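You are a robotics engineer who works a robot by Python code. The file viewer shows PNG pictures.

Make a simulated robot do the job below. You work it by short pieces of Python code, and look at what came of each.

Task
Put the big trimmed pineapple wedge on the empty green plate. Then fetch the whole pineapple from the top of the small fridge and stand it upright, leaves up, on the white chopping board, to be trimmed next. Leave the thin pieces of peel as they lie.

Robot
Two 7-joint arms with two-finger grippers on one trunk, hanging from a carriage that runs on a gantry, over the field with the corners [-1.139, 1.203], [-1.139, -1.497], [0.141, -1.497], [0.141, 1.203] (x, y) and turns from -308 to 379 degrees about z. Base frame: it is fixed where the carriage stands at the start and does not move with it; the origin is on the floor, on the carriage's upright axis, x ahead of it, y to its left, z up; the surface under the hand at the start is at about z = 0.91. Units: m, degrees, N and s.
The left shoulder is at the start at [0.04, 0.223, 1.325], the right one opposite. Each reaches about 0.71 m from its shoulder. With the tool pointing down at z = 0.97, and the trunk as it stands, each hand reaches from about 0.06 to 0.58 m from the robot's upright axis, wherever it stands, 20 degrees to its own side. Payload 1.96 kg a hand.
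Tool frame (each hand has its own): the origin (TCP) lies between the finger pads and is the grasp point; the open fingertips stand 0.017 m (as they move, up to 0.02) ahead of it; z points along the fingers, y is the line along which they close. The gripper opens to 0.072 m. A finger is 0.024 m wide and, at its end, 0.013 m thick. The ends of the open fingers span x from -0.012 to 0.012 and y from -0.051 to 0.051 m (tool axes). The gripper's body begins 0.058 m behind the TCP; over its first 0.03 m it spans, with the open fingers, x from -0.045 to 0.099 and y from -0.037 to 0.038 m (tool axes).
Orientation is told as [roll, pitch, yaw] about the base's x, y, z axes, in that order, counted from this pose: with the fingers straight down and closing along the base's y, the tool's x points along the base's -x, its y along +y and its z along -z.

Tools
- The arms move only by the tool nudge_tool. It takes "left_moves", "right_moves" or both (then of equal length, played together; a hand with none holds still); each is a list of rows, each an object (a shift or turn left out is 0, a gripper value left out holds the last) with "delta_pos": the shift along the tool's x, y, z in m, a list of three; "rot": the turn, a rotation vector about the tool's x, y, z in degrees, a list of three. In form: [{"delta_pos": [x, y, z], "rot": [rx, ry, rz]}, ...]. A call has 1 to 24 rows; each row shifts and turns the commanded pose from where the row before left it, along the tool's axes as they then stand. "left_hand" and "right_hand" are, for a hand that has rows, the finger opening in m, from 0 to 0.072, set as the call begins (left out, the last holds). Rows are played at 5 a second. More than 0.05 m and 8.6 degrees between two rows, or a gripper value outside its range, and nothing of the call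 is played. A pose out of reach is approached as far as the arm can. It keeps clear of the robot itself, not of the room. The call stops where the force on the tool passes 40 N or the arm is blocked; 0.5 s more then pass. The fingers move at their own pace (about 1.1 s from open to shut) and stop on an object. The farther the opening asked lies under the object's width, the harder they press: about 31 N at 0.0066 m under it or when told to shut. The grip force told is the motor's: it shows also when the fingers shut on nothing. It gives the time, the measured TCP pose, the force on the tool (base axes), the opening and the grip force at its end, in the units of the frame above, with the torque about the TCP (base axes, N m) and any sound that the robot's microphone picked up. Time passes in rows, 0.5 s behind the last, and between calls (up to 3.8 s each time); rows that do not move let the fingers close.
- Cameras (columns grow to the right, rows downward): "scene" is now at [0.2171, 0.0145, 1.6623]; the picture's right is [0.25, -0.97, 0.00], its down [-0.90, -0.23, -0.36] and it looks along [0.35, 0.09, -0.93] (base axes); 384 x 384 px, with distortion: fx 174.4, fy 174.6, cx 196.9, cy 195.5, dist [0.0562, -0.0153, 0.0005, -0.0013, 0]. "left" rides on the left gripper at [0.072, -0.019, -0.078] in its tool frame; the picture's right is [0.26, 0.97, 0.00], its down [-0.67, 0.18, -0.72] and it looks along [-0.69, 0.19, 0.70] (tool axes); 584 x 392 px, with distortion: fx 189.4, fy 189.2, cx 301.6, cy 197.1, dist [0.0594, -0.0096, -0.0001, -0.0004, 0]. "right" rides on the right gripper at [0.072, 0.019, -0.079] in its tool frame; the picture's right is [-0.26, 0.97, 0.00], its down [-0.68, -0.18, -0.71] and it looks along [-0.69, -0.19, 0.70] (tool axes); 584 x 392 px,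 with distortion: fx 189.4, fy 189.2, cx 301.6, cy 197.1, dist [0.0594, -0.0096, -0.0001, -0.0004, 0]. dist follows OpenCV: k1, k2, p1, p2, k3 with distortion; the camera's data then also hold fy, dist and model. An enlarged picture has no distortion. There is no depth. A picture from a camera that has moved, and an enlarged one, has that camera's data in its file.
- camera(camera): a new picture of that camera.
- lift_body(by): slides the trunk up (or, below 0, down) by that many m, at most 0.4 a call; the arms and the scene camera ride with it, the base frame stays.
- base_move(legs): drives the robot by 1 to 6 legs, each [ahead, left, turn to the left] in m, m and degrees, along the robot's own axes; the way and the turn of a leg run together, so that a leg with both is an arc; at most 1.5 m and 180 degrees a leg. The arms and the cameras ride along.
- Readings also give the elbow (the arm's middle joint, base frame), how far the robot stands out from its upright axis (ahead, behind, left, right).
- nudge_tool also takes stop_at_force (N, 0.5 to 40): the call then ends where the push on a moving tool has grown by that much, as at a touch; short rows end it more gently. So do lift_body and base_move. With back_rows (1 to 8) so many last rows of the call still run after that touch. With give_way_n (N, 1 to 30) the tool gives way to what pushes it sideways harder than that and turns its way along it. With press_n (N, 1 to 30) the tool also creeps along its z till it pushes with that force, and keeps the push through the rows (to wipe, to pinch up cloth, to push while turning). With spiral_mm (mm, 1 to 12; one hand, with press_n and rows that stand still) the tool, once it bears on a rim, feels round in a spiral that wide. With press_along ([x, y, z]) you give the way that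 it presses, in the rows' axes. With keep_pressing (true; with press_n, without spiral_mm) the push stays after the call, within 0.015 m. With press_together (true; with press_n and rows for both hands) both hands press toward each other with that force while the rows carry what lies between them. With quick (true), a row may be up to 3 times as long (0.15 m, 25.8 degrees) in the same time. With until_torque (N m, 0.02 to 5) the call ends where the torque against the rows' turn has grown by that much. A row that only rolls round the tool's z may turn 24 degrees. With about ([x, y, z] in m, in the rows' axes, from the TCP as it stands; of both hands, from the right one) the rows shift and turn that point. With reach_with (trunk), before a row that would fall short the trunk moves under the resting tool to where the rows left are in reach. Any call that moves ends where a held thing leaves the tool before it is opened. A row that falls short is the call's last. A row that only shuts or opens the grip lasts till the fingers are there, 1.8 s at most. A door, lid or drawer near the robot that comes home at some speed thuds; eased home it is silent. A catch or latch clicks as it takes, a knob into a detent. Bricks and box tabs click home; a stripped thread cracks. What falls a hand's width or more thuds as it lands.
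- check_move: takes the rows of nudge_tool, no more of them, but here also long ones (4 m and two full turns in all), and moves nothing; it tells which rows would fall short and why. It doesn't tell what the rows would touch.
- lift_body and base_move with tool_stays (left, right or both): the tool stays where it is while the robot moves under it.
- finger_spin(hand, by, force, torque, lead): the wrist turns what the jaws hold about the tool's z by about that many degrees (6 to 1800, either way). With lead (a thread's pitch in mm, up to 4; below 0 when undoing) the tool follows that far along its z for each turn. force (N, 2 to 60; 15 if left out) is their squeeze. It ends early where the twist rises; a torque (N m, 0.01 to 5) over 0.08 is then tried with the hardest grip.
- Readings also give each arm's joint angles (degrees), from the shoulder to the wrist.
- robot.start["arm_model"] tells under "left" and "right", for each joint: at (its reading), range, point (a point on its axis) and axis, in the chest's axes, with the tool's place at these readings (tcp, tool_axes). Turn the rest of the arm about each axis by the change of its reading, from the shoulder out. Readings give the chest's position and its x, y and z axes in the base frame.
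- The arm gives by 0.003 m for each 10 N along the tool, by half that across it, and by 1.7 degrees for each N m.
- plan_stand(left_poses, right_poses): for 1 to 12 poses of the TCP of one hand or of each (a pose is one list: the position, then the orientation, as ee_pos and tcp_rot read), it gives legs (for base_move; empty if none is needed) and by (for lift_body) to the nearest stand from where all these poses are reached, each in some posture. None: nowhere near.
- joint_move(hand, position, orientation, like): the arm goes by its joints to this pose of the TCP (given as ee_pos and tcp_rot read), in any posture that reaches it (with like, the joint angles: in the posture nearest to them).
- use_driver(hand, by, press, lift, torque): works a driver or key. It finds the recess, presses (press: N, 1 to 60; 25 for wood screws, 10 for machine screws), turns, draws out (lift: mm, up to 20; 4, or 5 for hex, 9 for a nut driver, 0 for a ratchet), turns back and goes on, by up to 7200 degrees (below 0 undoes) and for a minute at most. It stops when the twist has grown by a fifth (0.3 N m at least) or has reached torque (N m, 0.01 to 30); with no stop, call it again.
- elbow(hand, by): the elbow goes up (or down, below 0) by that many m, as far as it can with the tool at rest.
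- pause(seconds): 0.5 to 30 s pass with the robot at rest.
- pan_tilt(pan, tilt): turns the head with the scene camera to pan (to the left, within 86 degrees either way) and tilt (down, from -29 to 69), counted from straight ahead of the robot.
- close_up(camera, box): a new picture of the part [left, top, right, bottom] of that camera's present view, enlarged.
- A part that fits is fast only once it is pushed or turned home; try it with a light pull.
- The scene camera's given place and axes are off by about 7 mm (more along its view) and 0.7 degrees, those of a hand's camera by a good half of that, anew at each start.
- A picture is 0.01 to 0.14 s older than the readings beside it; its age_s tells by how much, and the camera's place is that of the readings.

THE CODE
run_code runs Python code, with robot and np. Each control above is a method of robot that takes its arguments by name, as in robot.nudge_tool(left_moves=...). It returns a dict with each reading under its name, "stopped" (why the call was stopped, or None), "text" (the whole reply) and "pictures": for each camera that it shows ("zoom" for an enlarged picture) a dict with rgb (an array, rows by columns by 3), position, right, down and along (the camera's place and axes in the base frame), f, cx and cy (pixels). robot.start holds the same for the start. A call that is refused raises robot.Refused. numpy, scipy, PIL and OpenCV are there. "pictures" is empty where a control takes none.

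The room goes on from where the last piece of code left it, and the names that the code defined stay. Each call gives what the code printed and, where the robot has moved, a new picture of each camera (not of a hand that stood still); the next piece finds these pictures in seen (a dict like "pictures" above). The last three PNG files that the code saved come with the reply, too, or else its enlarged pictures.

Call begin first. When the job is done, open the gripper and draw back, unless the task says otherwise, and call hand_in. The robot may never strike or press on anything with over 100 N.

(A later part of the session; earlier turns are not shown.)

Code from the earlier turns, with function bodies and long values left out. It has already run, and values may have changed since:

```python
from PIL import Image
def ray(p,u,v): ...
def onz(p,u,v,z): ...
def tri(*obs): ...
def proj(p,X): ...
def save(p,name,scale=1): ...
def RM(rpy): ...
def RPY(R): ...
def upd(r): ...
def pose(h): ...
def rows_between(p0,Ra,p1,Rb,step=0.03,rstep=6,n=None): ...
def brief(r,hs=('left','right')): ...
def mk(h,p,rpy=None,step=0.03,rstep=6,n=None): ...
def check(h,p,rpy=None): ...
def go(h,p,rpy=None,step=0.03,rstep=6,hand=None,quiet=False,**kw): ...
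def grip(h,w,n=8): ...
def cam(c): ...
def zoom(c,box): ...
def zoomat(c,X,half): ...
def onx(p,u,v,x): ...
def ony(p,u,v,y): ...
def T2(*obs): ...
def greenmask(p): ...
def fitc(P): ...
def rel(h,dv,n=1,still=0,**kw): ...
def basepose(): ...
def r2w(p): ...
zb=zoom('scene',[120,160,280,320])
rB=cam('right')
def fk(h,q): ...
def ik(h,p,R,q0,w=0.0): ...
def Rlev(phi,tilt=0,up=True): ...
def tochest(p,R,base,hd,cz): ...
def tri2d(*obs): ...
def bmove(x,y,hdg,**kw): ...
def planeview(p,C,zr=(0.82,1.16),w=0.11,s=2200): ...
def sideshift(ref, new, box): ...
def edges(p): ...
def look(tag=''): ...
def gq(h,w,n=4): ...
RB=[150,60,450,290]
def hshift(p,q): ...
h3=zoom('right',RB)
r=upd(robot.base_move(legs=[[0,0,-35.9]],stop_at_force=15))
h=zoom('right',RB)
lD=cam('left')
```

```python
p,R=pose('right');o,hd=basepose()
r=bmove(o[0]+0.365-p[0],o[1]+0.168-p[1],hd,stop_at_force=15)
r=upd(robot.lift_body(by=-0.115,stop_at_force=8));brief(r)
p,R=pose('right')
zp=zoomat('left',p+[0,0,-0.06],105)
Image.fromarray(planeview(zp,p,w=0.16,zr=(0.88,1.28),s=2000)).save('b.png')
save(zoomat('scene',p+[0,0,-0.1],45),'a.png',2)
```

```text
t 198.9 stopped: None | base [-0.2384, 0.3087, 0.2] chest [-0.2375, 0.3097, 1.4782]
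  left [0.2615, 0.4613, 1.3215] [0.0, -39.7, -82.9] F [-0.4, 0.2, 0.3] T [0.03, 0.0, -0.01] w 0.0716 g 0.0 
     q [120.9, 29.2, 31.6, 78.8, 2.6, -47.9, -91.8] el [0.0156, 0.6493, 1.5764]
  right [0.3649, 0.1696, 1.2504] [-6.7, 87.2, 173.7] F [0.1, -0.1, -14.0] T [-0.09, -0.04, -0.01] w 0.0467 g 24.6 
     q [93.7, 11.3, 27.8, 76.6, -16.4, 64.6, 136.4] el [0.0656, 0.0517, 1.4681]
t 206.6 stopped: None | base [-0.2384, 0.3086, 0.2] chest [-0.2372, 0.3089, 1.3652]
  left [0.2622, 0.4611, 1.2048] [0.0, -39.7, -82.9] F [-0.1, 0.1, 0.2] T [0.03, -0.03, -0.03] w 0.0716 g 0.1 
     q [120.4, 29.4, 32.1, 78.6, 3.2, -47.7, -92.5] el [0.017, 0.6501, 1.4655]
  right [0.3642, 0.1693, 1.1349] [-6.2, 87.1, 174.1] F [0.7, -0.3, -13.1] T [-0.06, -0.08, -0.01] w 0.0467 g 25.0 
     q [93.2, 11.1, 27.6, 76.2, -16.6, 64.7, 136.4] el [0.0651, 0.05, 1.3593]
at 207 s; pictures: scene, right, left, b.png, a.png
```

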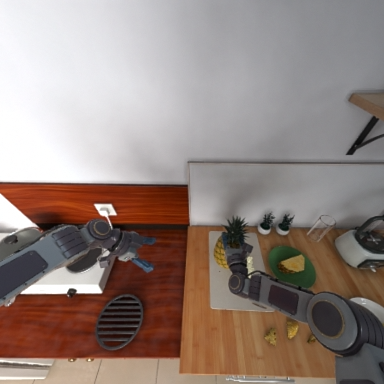

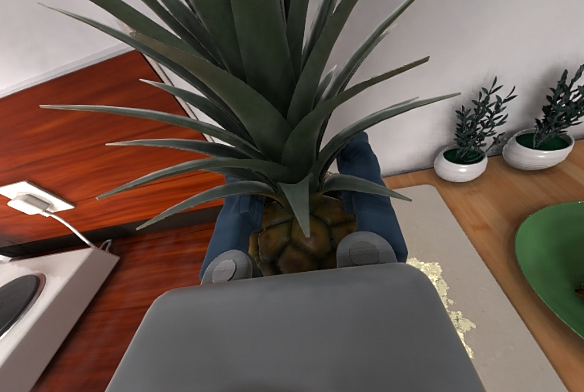

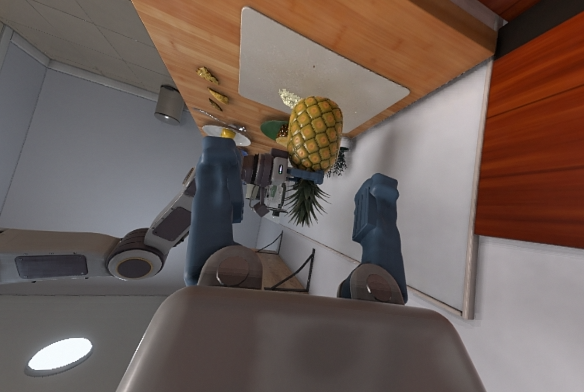

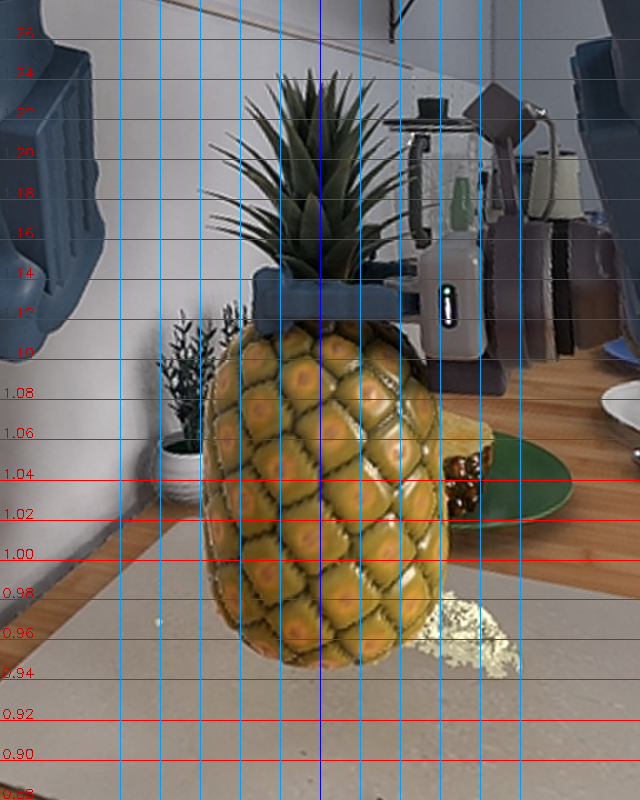

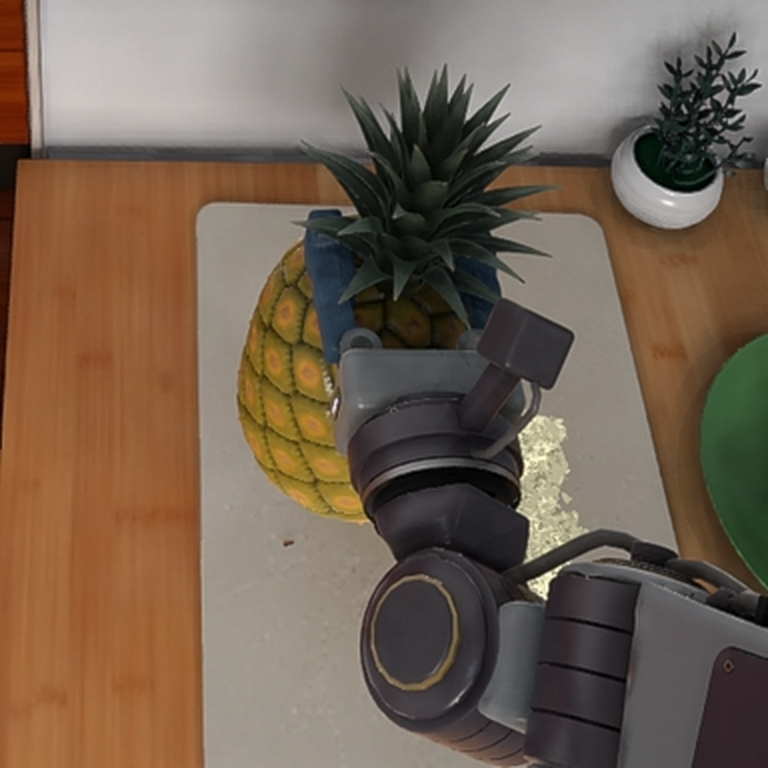

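```python
r=rel('right',[0,0,-0.025],10,stop_at_force=4);brief(r,('right',))
if not r['stopped']:
    r=rel('right',[0,0,-0.036],24,stop_at_force=4);brief(r,('right',))
r=upd(robot.pause(seconds=1));print(r['right_ee_pos'],r['right_contact_force'],r['right_ft_torque'])
for i in range(10):
    if r['right_contact_force'][2]>-4: break
    r=rel('right',[0,0,-0.0007],1,4);print(r['right_ee_pos'],r['right_contact_force'],r['right_ft_torque'],r['right_width'])
p,R=pose('right');PB=p.copy()
zp=zoomat('left',p+[0,0,-0.06],105)
Image.fromarray(planeview(zp,p,w=0.16,zr=(0.86,1.24),s=2000)).save('b.png')
```

```text
t 209.2 stopped: None | base [-0.2384, 0.3086, 0.2] chest [-0.2372, 0.3089, 1.3652]
  right [0.3651, 0.1688, 1.1103] [-6.4, 87.1, 174.0] F [-0.3, 0.5, -13.9] T [-0.09, -0.1, -0.02] w 0.0467 g 25.4 
     q [88.5, 9.2, 26.4, 70.6, -18.0, 64.2, 137.1] el [0.0645, 0.0589, 1.3305]
   ["right joints allow a turn about the tool's z of: [150.0, -360.0]"]
t 214.4 stopped: stopped in row 23 (right hand): the force on the tool changed by as much as was asked; the commanded pose now lies on the row's line, as far along as the tool got | base [-0.2383, 0.3086, 0.2] chest [-0.2371, 0.3089, 1.3652]
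  right [0.3649, 0.169, 1.0793] [-5.1, 87.2, 175.3] F [0.1, -0.3, -12.5] T [-0.11, -0.17, 0.01] w 0.0467 g 25.3 
     q [81.9, 6.9, 25.4, 62.3, -19.1, 62.9, 138.1] el [0.0624, 0.0675, 1.303]
   ["right joints allow a turn about the tool's z of: [150.0, -360.0]", "stopped in row 23 (right hand): the force on the tool changed by as much as was asked; the commanded pose now lies on the row's line, as far along as the tool got"]
[0.3648, 0.169, 1.0798] [0.1, 0.4, -13.6] [-0.1, -0.05, -0.01]
[0.3648, 0.1688, 1.0797] [-0.6, -0.1, -10.9] [-0.07, -0.04, 0.02] 0.0467
[0.3647, 0.1689, 1.079] [0.0, 0.3, -8.1] [-0.1, -0.01, 0.01] 0.0467
[0.3651, 0.1689, 1.0794] [-1.1, 0.3, -7.4] [-0.16, -0.01, -0.02] 0.0474
[0.3652, 0.1688, 1.0792] [-1.5, -1.0, -4.8] [-0.15, -0.01, -0.01] 0.0474
[0.3654, 0.1686, 1.079] [-1.7, -0.2, 0.0] [-0.07, 0.02, 0.0] 0.0474
at 221 s; pictures: scene, right, b.png
```

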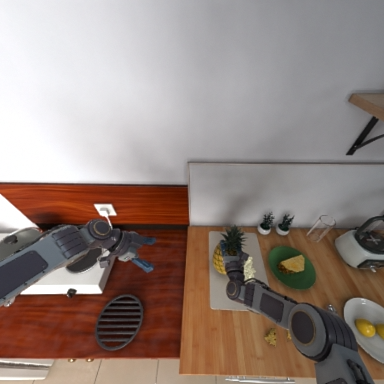

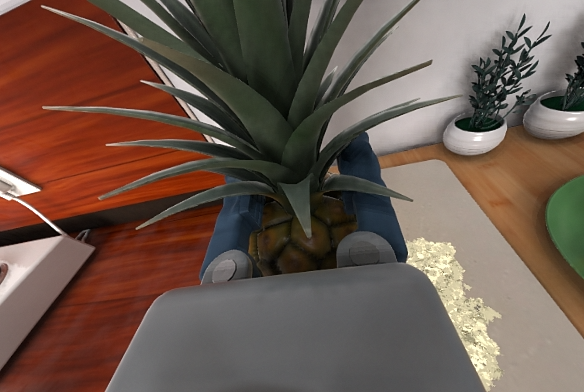

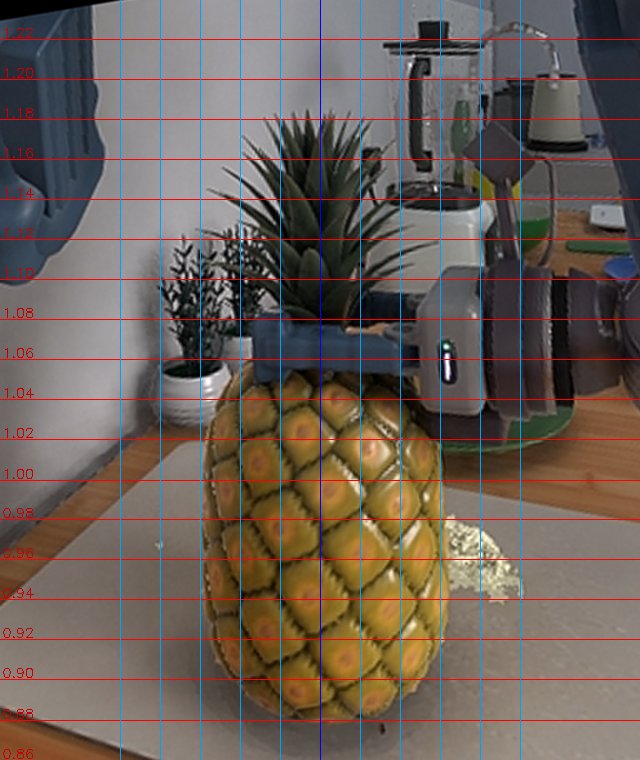

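```python
ims=[]
for w in(0.050,0.056,0.063,0.072):
    r=gq('right',w,5);r=upd(robot.pause(seconds=0.7))
    print(w,r['right_ee_pos'],r['right_contact_force'],r['right_ft_torque'],r['right_width'],r['right_grip_force'])
    zp=zoomat('left',PB+[0,0,-0.05],100);ims.append(planeview(zp,PB,w=0.09,zr=(0.86,1.22),s=2000))
    if np.linalg.norm(r['right_contact_force'])>8: break
Image.fromarray(np.hstack(ims)).save('b.png')
save(zoom('right',RB),'a.png',2)
```

```text
0.05 [0.3644, 0.1693, 1.0794] [-2.4, 0.3, 2.8] [0.03, 0.24, 0.04] 0.0495 0.0
0.056 [0.3645, 0.1697, 1.0796] [-2.9, 0.4, 0.3] [0.03, 0.17, -0.02] 0.0556 0.1
0.063 [0.363, 0.1672, 1.0785] [-3.0, 0.1, 0.4] [0.01, 0.13, 0.01] 0.0626 0.0
0.072 [0.363, 0.1673, 1.0785] [-2.6, 1.0, 1.3] [0.0, 0.15, 0.02] 0.0718 0.0
at 230 s; pictures: scene, right, b.png, a.png
```

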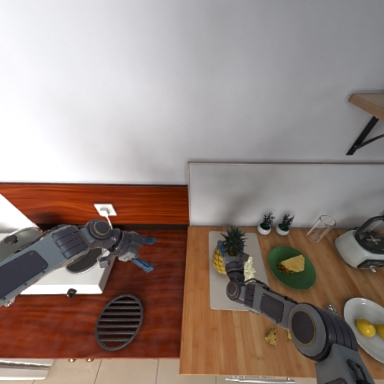

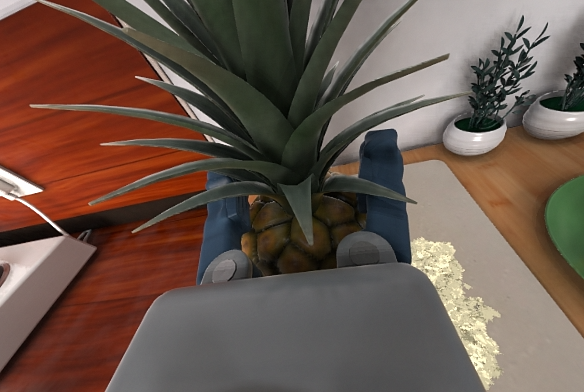

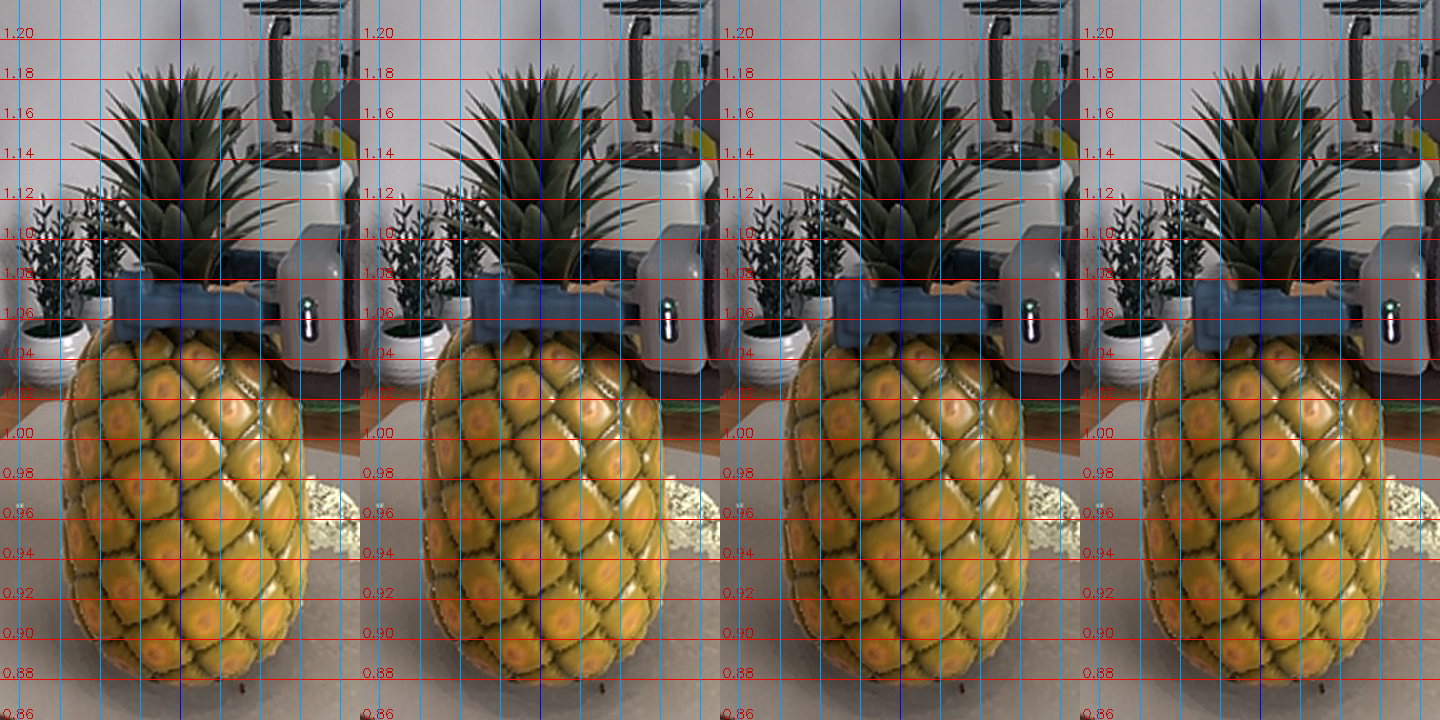

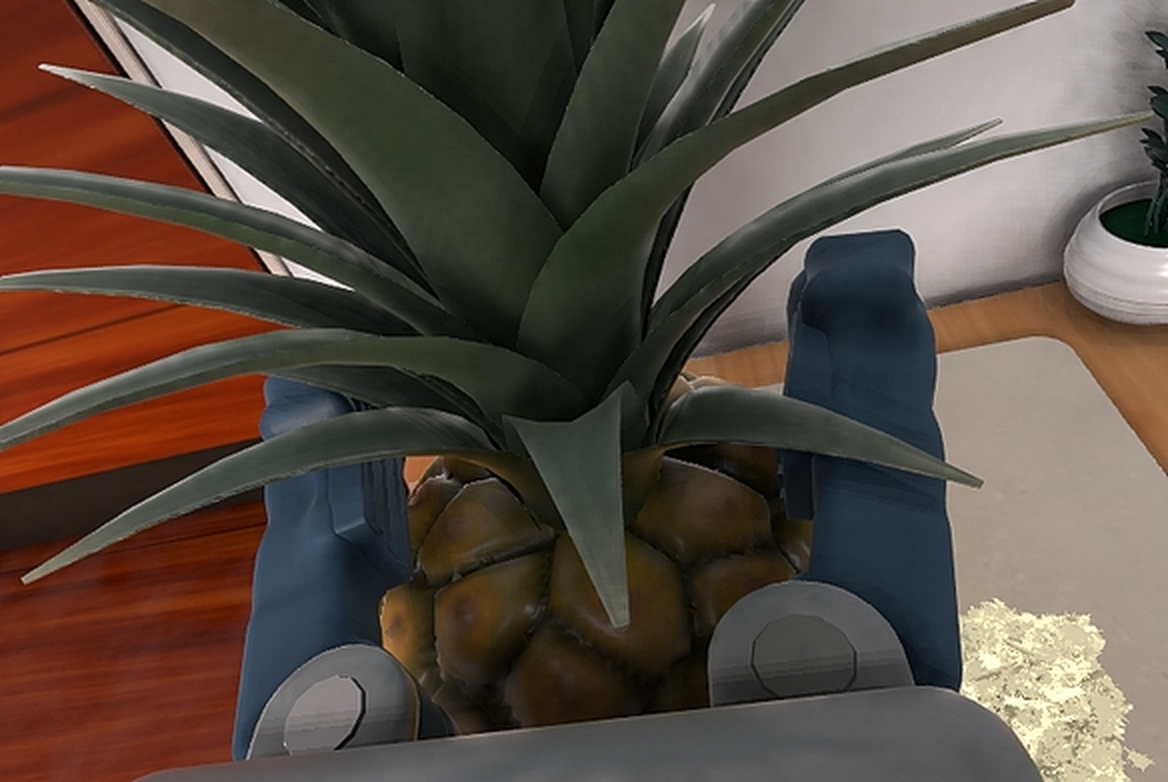

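```python
ims=[]
for i in range(4):
    r=rel('right',[-0.002,0,0.0005],4,4)
    print(r['right_ee_pos'],r['right_contact_force'],r['right_ft_torque'])
    zp=zoomat('left',PB+[0,0,-0.05],100);ims.append(planeview(zp,PB,w=0.09,zr=(0.86,1.22),s=2000))
Image.fromarray(np.hstack(ims)).save('b.png')
save(zoom('right',RB),'a.png',2)
```

```text
[0.3628, 0.1696, 1.0767] [-3.4, -0.3, 2.4] [0.07, 0.3, 0.03]
[0.3608, 0.1682, 1.0772] [0.2, 0.9, 0.5] [0.01, -0.01, 0.0]
[0.3578, 0.1685, 1.077] [1.0, 0.7, 0.3] [0.06, -0.03, 0.0]
[0.3566, 0.1694, 1.0777] [0.0, 0.3, -0.2] [-0.04, -0.03, 0.01]
at 238 s; pictures: scene, right, b.png, a.png
```

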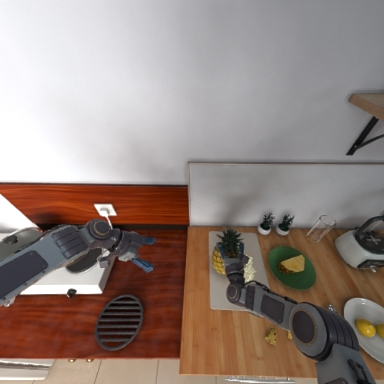

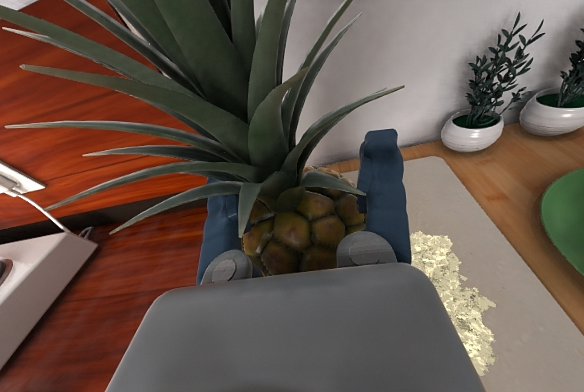

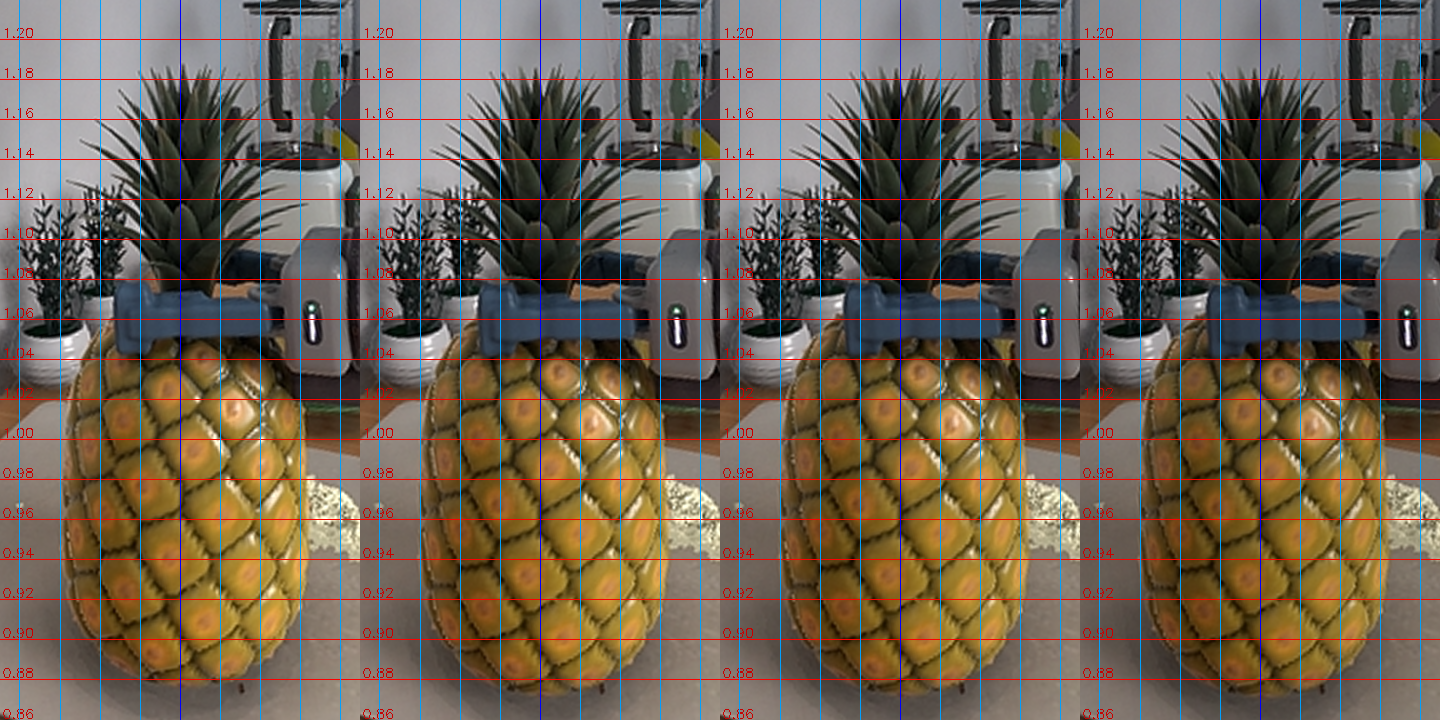

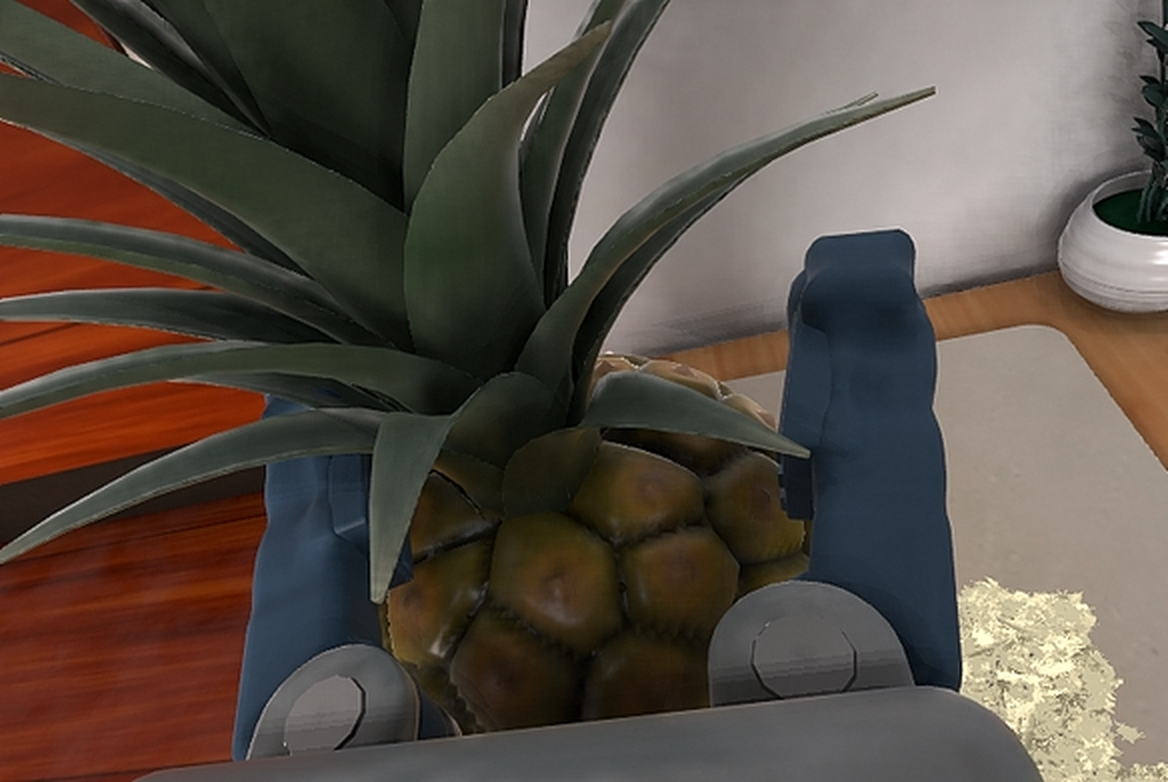

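```python
SB=[200,200,264,290]
s0=zoomat('scene',PB+[0,0,0.0],35)
l0=zoomat('left',PB+[0,0,-0.05],100)
r=rel('right',[-0.002,0.007,0.0005],7,5)
print(r['right_ee_pos'],r['right_contact_force'],r['right_ft_torque'])
s1=zoomat('scene',PB+[0,0,0.0],35)
l1=zoomat('left',PB+[0,0,-0.05],100)
Image.fromarray(np.hstack([s0['rgb'],s1['rgb']]).astype(np.uint8)).resize((1536,768),Image.LANCZOS).save('b.png')
uu,vv=proj(l0,PB+[0,0.06,-0.08]).astype(int)
print(sideshift(np.array(l0['rgb']).astype(np.uint8),np.array(l1['rgb']).astype(np.uint8),(uu-30,vv-30,uu+30,vv+30)))
save(zoom('right',RB),'a.png',2)
```

```text
[0.3555, 0.1769, 1.0779] [-0.3, -0.8, 0.1] [0.0, -0.02, 0.01]
(0, 0, 0.98)
at 240 s; pictures: scene, right, b.png, a.png
```

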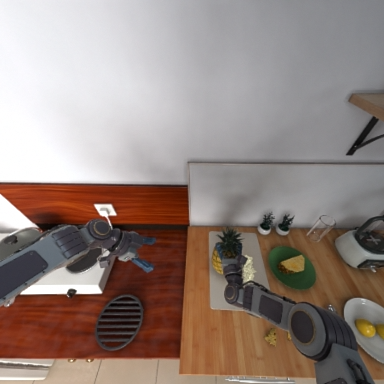

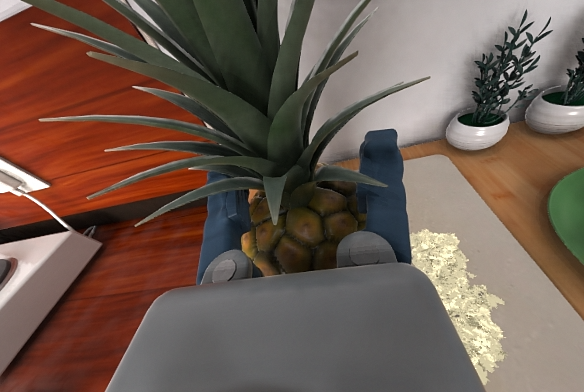

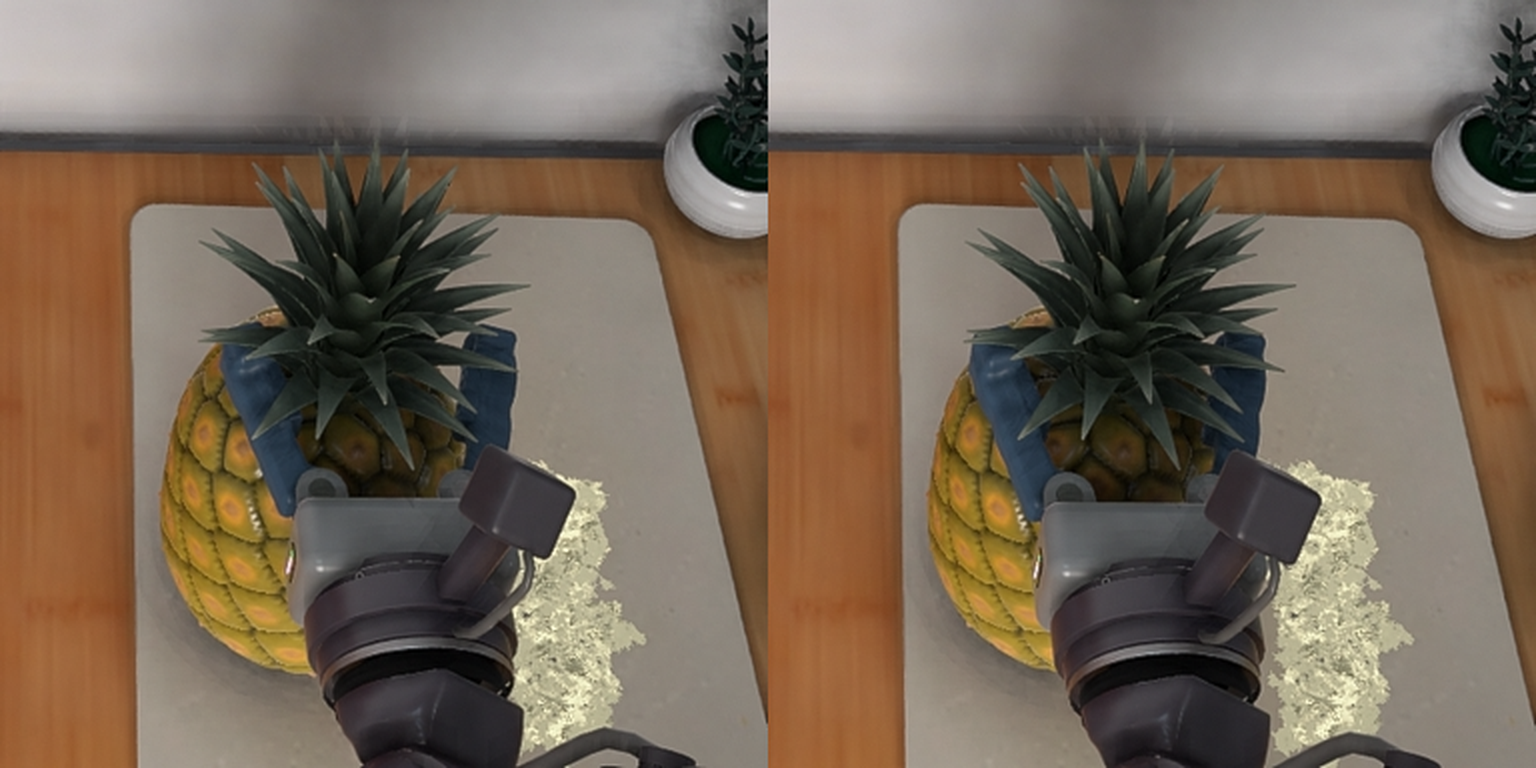

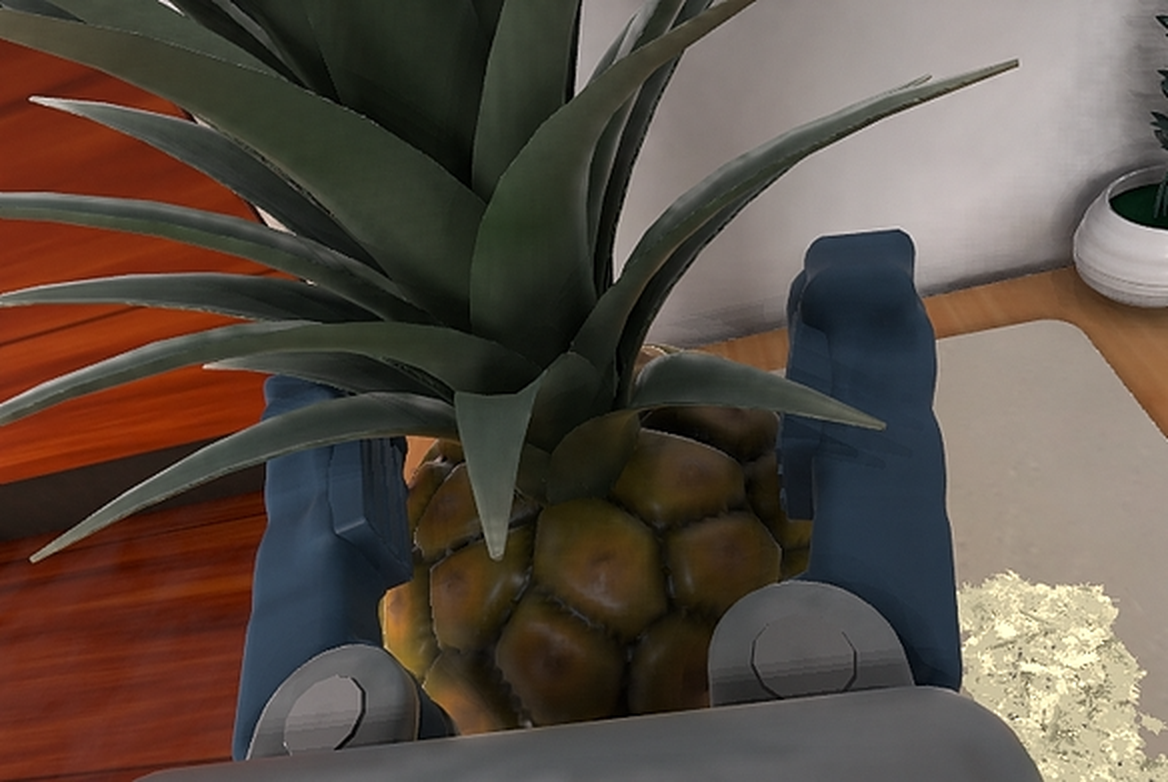

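```python
L0=np.array(l1['rgb']).astype(np.uint8)
def still():
    l=zoomat('left',PB+[0,0,-0.05],100);return sideshift(L0,np.array(l['rgb']).astype(np.uint8),(uu-30,vv-30,uu+30,vv+30))
r=rel('right',[-0.002,0.003,0.002],4,3);print(r['right_ee_pos'],r['right_contact_force'],still())
ok=True
for i in range(7):
    r=rel('right',[-0.006,0,0],4,3);s=still()
    print(r['right_ee_pos'],r['right_contact_force'],s)
    if max(abs(s[0]),abs(s[1]))>1 or np.linalg.norm(r['right_contact_force'])>2.2: ok=False;break
if ok:
    r=rel('right',[-0.09,0,0.0],12,1,stop_at_force=3);brief(r,('right',));print(still())
save(zoomat('left',PB+[0,0,-0.05],100),'a.png',2)
```

```text
[0.3521, 0.1798, 1.081] [-0.1, 0.3, -0.5] (0, 0, 1.0)
[0.3467, 0.1794, 1.0801] [-0.4, 0.0, -0.1] (0, 0, 1.0)
[0.3408, 0.1798, 1.0802] [-0.5, -0.4, 0.1] (0, 0, 1.0)
[0.3329, 0.1782, 1.0806] [0.0, 0.2, 0.3] (0, 0, 1.0)
[0.3273, 0.1785, 1.0799] [0.3, 0.0, 0.7] (0, 0, 1.0)
[0.3215, 0.18, 1.0801] [0.0, 0.1, -0.5] (0, 0, 1.0)
[0.3169, 0.1786, 1.08] [-0.4, -0.3, 0.1] (0, 0, 1.0)
[0.3093, 0.1794, 1.0799] [0.7, -0.2, -0.4] (0, 0, 1.0)
t 256.5 stopped: None | base [-0.2384, 0.3086, 0.2] chest [-0.236, 0.3093, 1.364]
  right [0.2221, 0.1786, 1.0795] [-6.9, 87.2, 173.5] F [-0.3, 0.6, 0.2] T [0.03, 0.04, -0.05] w 0.0718 g 0.0 
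     q [91.6, -4.2, 6.4, 100.3, -34.9, 97.9, 139.6] el [0.0645, 0.109, 1.3483]
   ["right joints allow a turn about the tool's z of: [60.0, -360.0]"]
(-1, 0, 0.99)
at 257 s; pictures: scene, right, a.png
```

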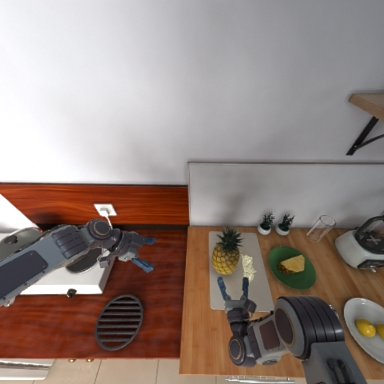

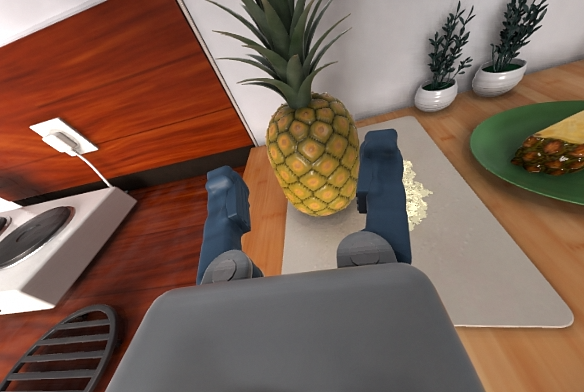

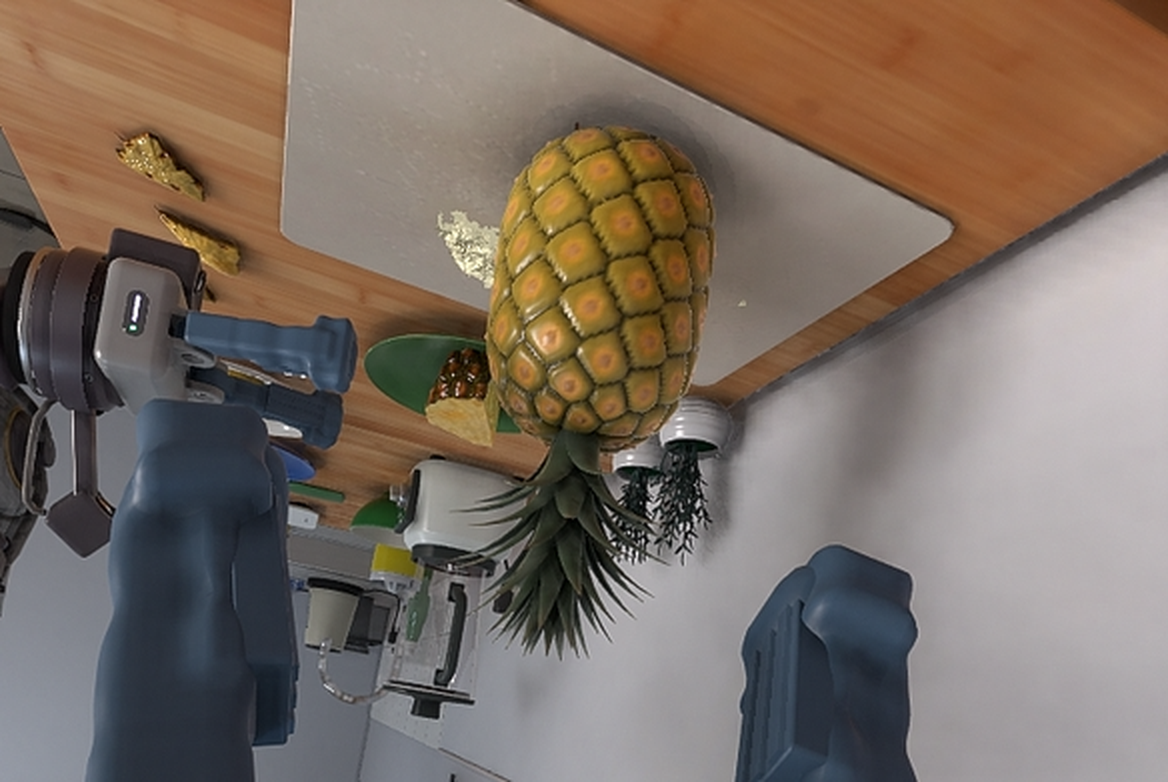

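```python
rE=cam('right');lE=zoomat('left',PB+[0,0,-0.05],100)
C=np.array([0.364,0.179,0])
Image.fromarray(np.hstack([planeview(rE,C,w=0.11,zr=(0.86,1.22),s=2000),planeview(lE,C,w=0.11,zr=(0.86,1.22),s=2000)])).save('c.png')
r=upd(robot.base_move(legs=[[-0.12,0,0]]))
r=upd(robot.lift_body(by=0.10));brief(r)
r=upd(robot.pause(seconds=5))
r=upd(robot.pan_tilt(pan=-20,tilt=50))
save(zoomat('scene',[0.3,0.0,0.95],70),'a.png',2.5)
r=upd(robot.pan_tilt(pan=60,tilt=35))
save(zoomat('scene',[0.3,1.4,0.9],50),'b.png',2)
r=upd(robot.pan_tilt(pan=-20,tilt=50))
```

```text
t 259.7 stopped: None | base [-0.356, 0.3061, 0.3] chest [-0.3553, 0.3081, 1.4646]
  left [0.1421, 0.4606, 1.3043] [0.0, -39.7, -82.9] F [-0.3, 1.0, 0.3] T [-0.01, 0.03, 0.0] w 0.0716 g 0.0 
     q [120.2, 29.4, 32.1, 78.6, 3.2, -47.6, -92.5] el [-0.1032, 0.6486, 1.5602]
  right [0.1002, 0.1771, 1.1793] [-7.5, 87.2, 172.9] F [-0.7, -0.9, -0.4] T [0.0, -0.01, 0.01] w 0.0718 g 0.0 
     q [91.5, -4.2, 6.5, 100.3, -34.6, 97.9, 139.8] el [-0.0557, 0.1119, 1.4449]
at 270 s; pictures: scene, right, left, c.png, a.png, b.png
```

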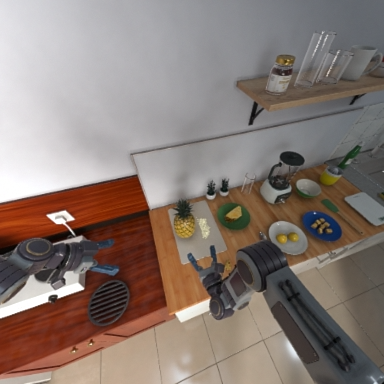

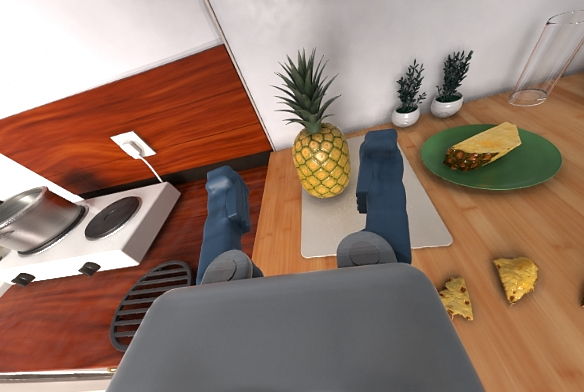

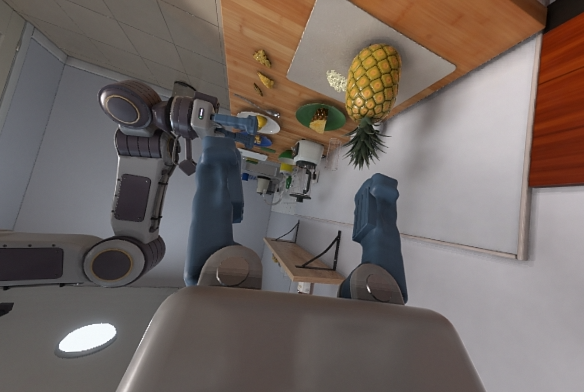

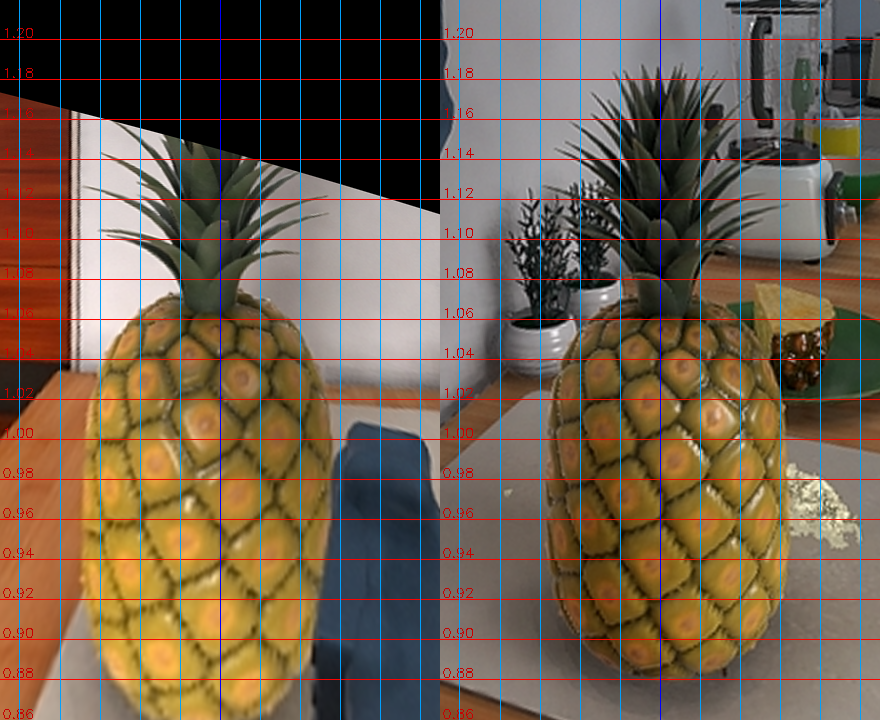

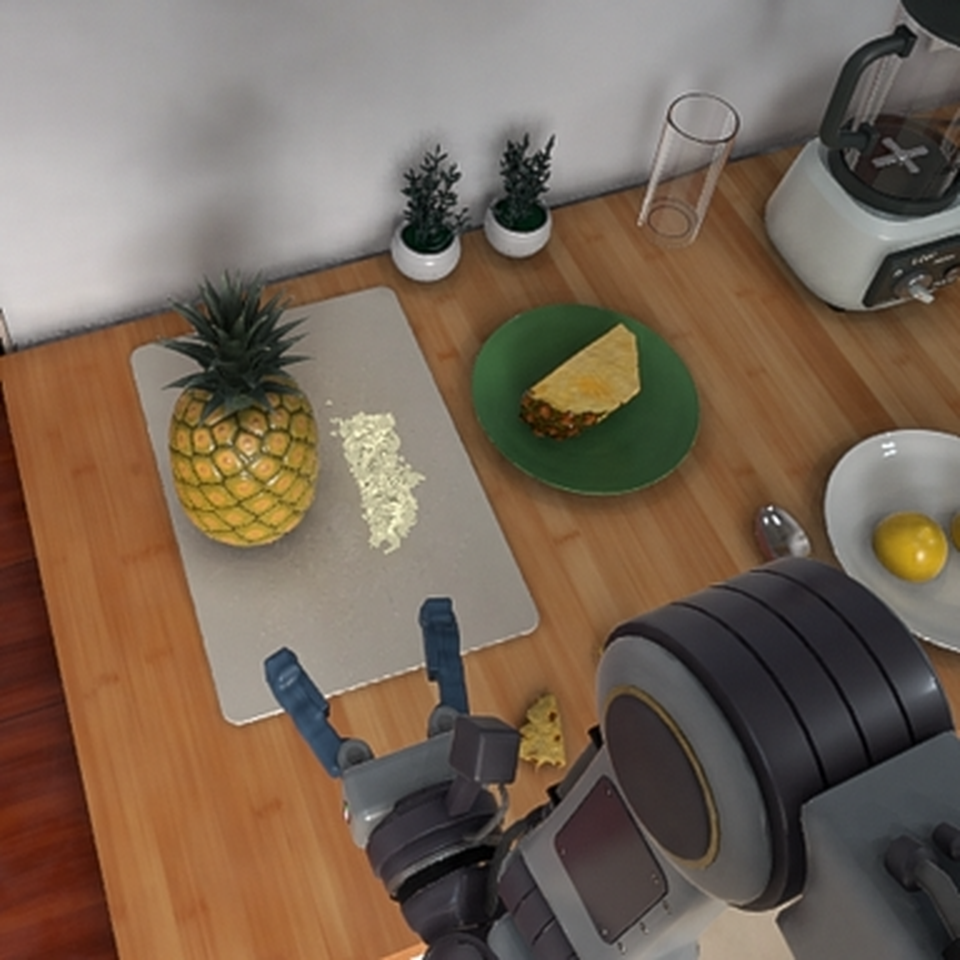

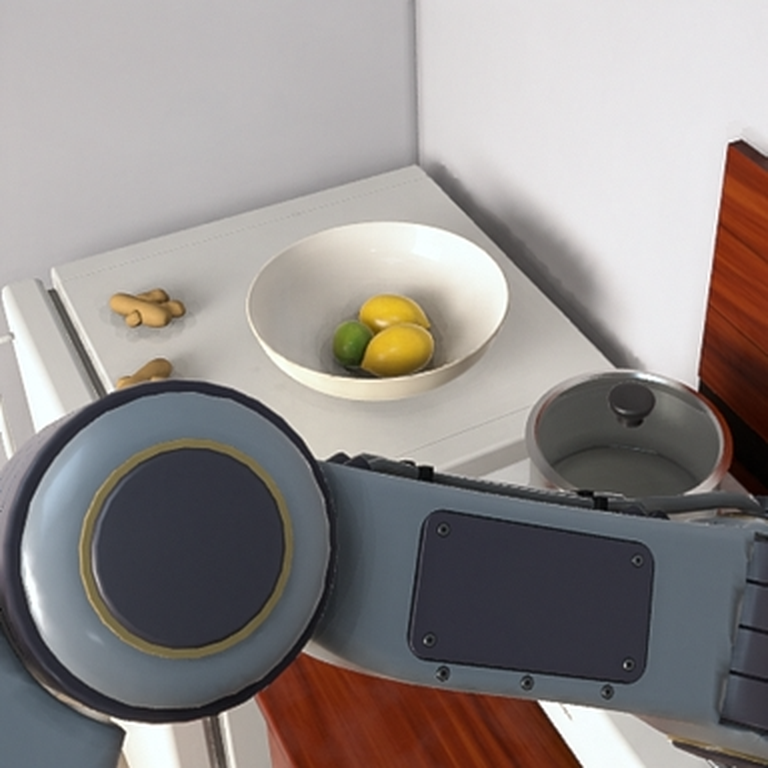

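Request:
hand_in()

```text
Handed in.
```

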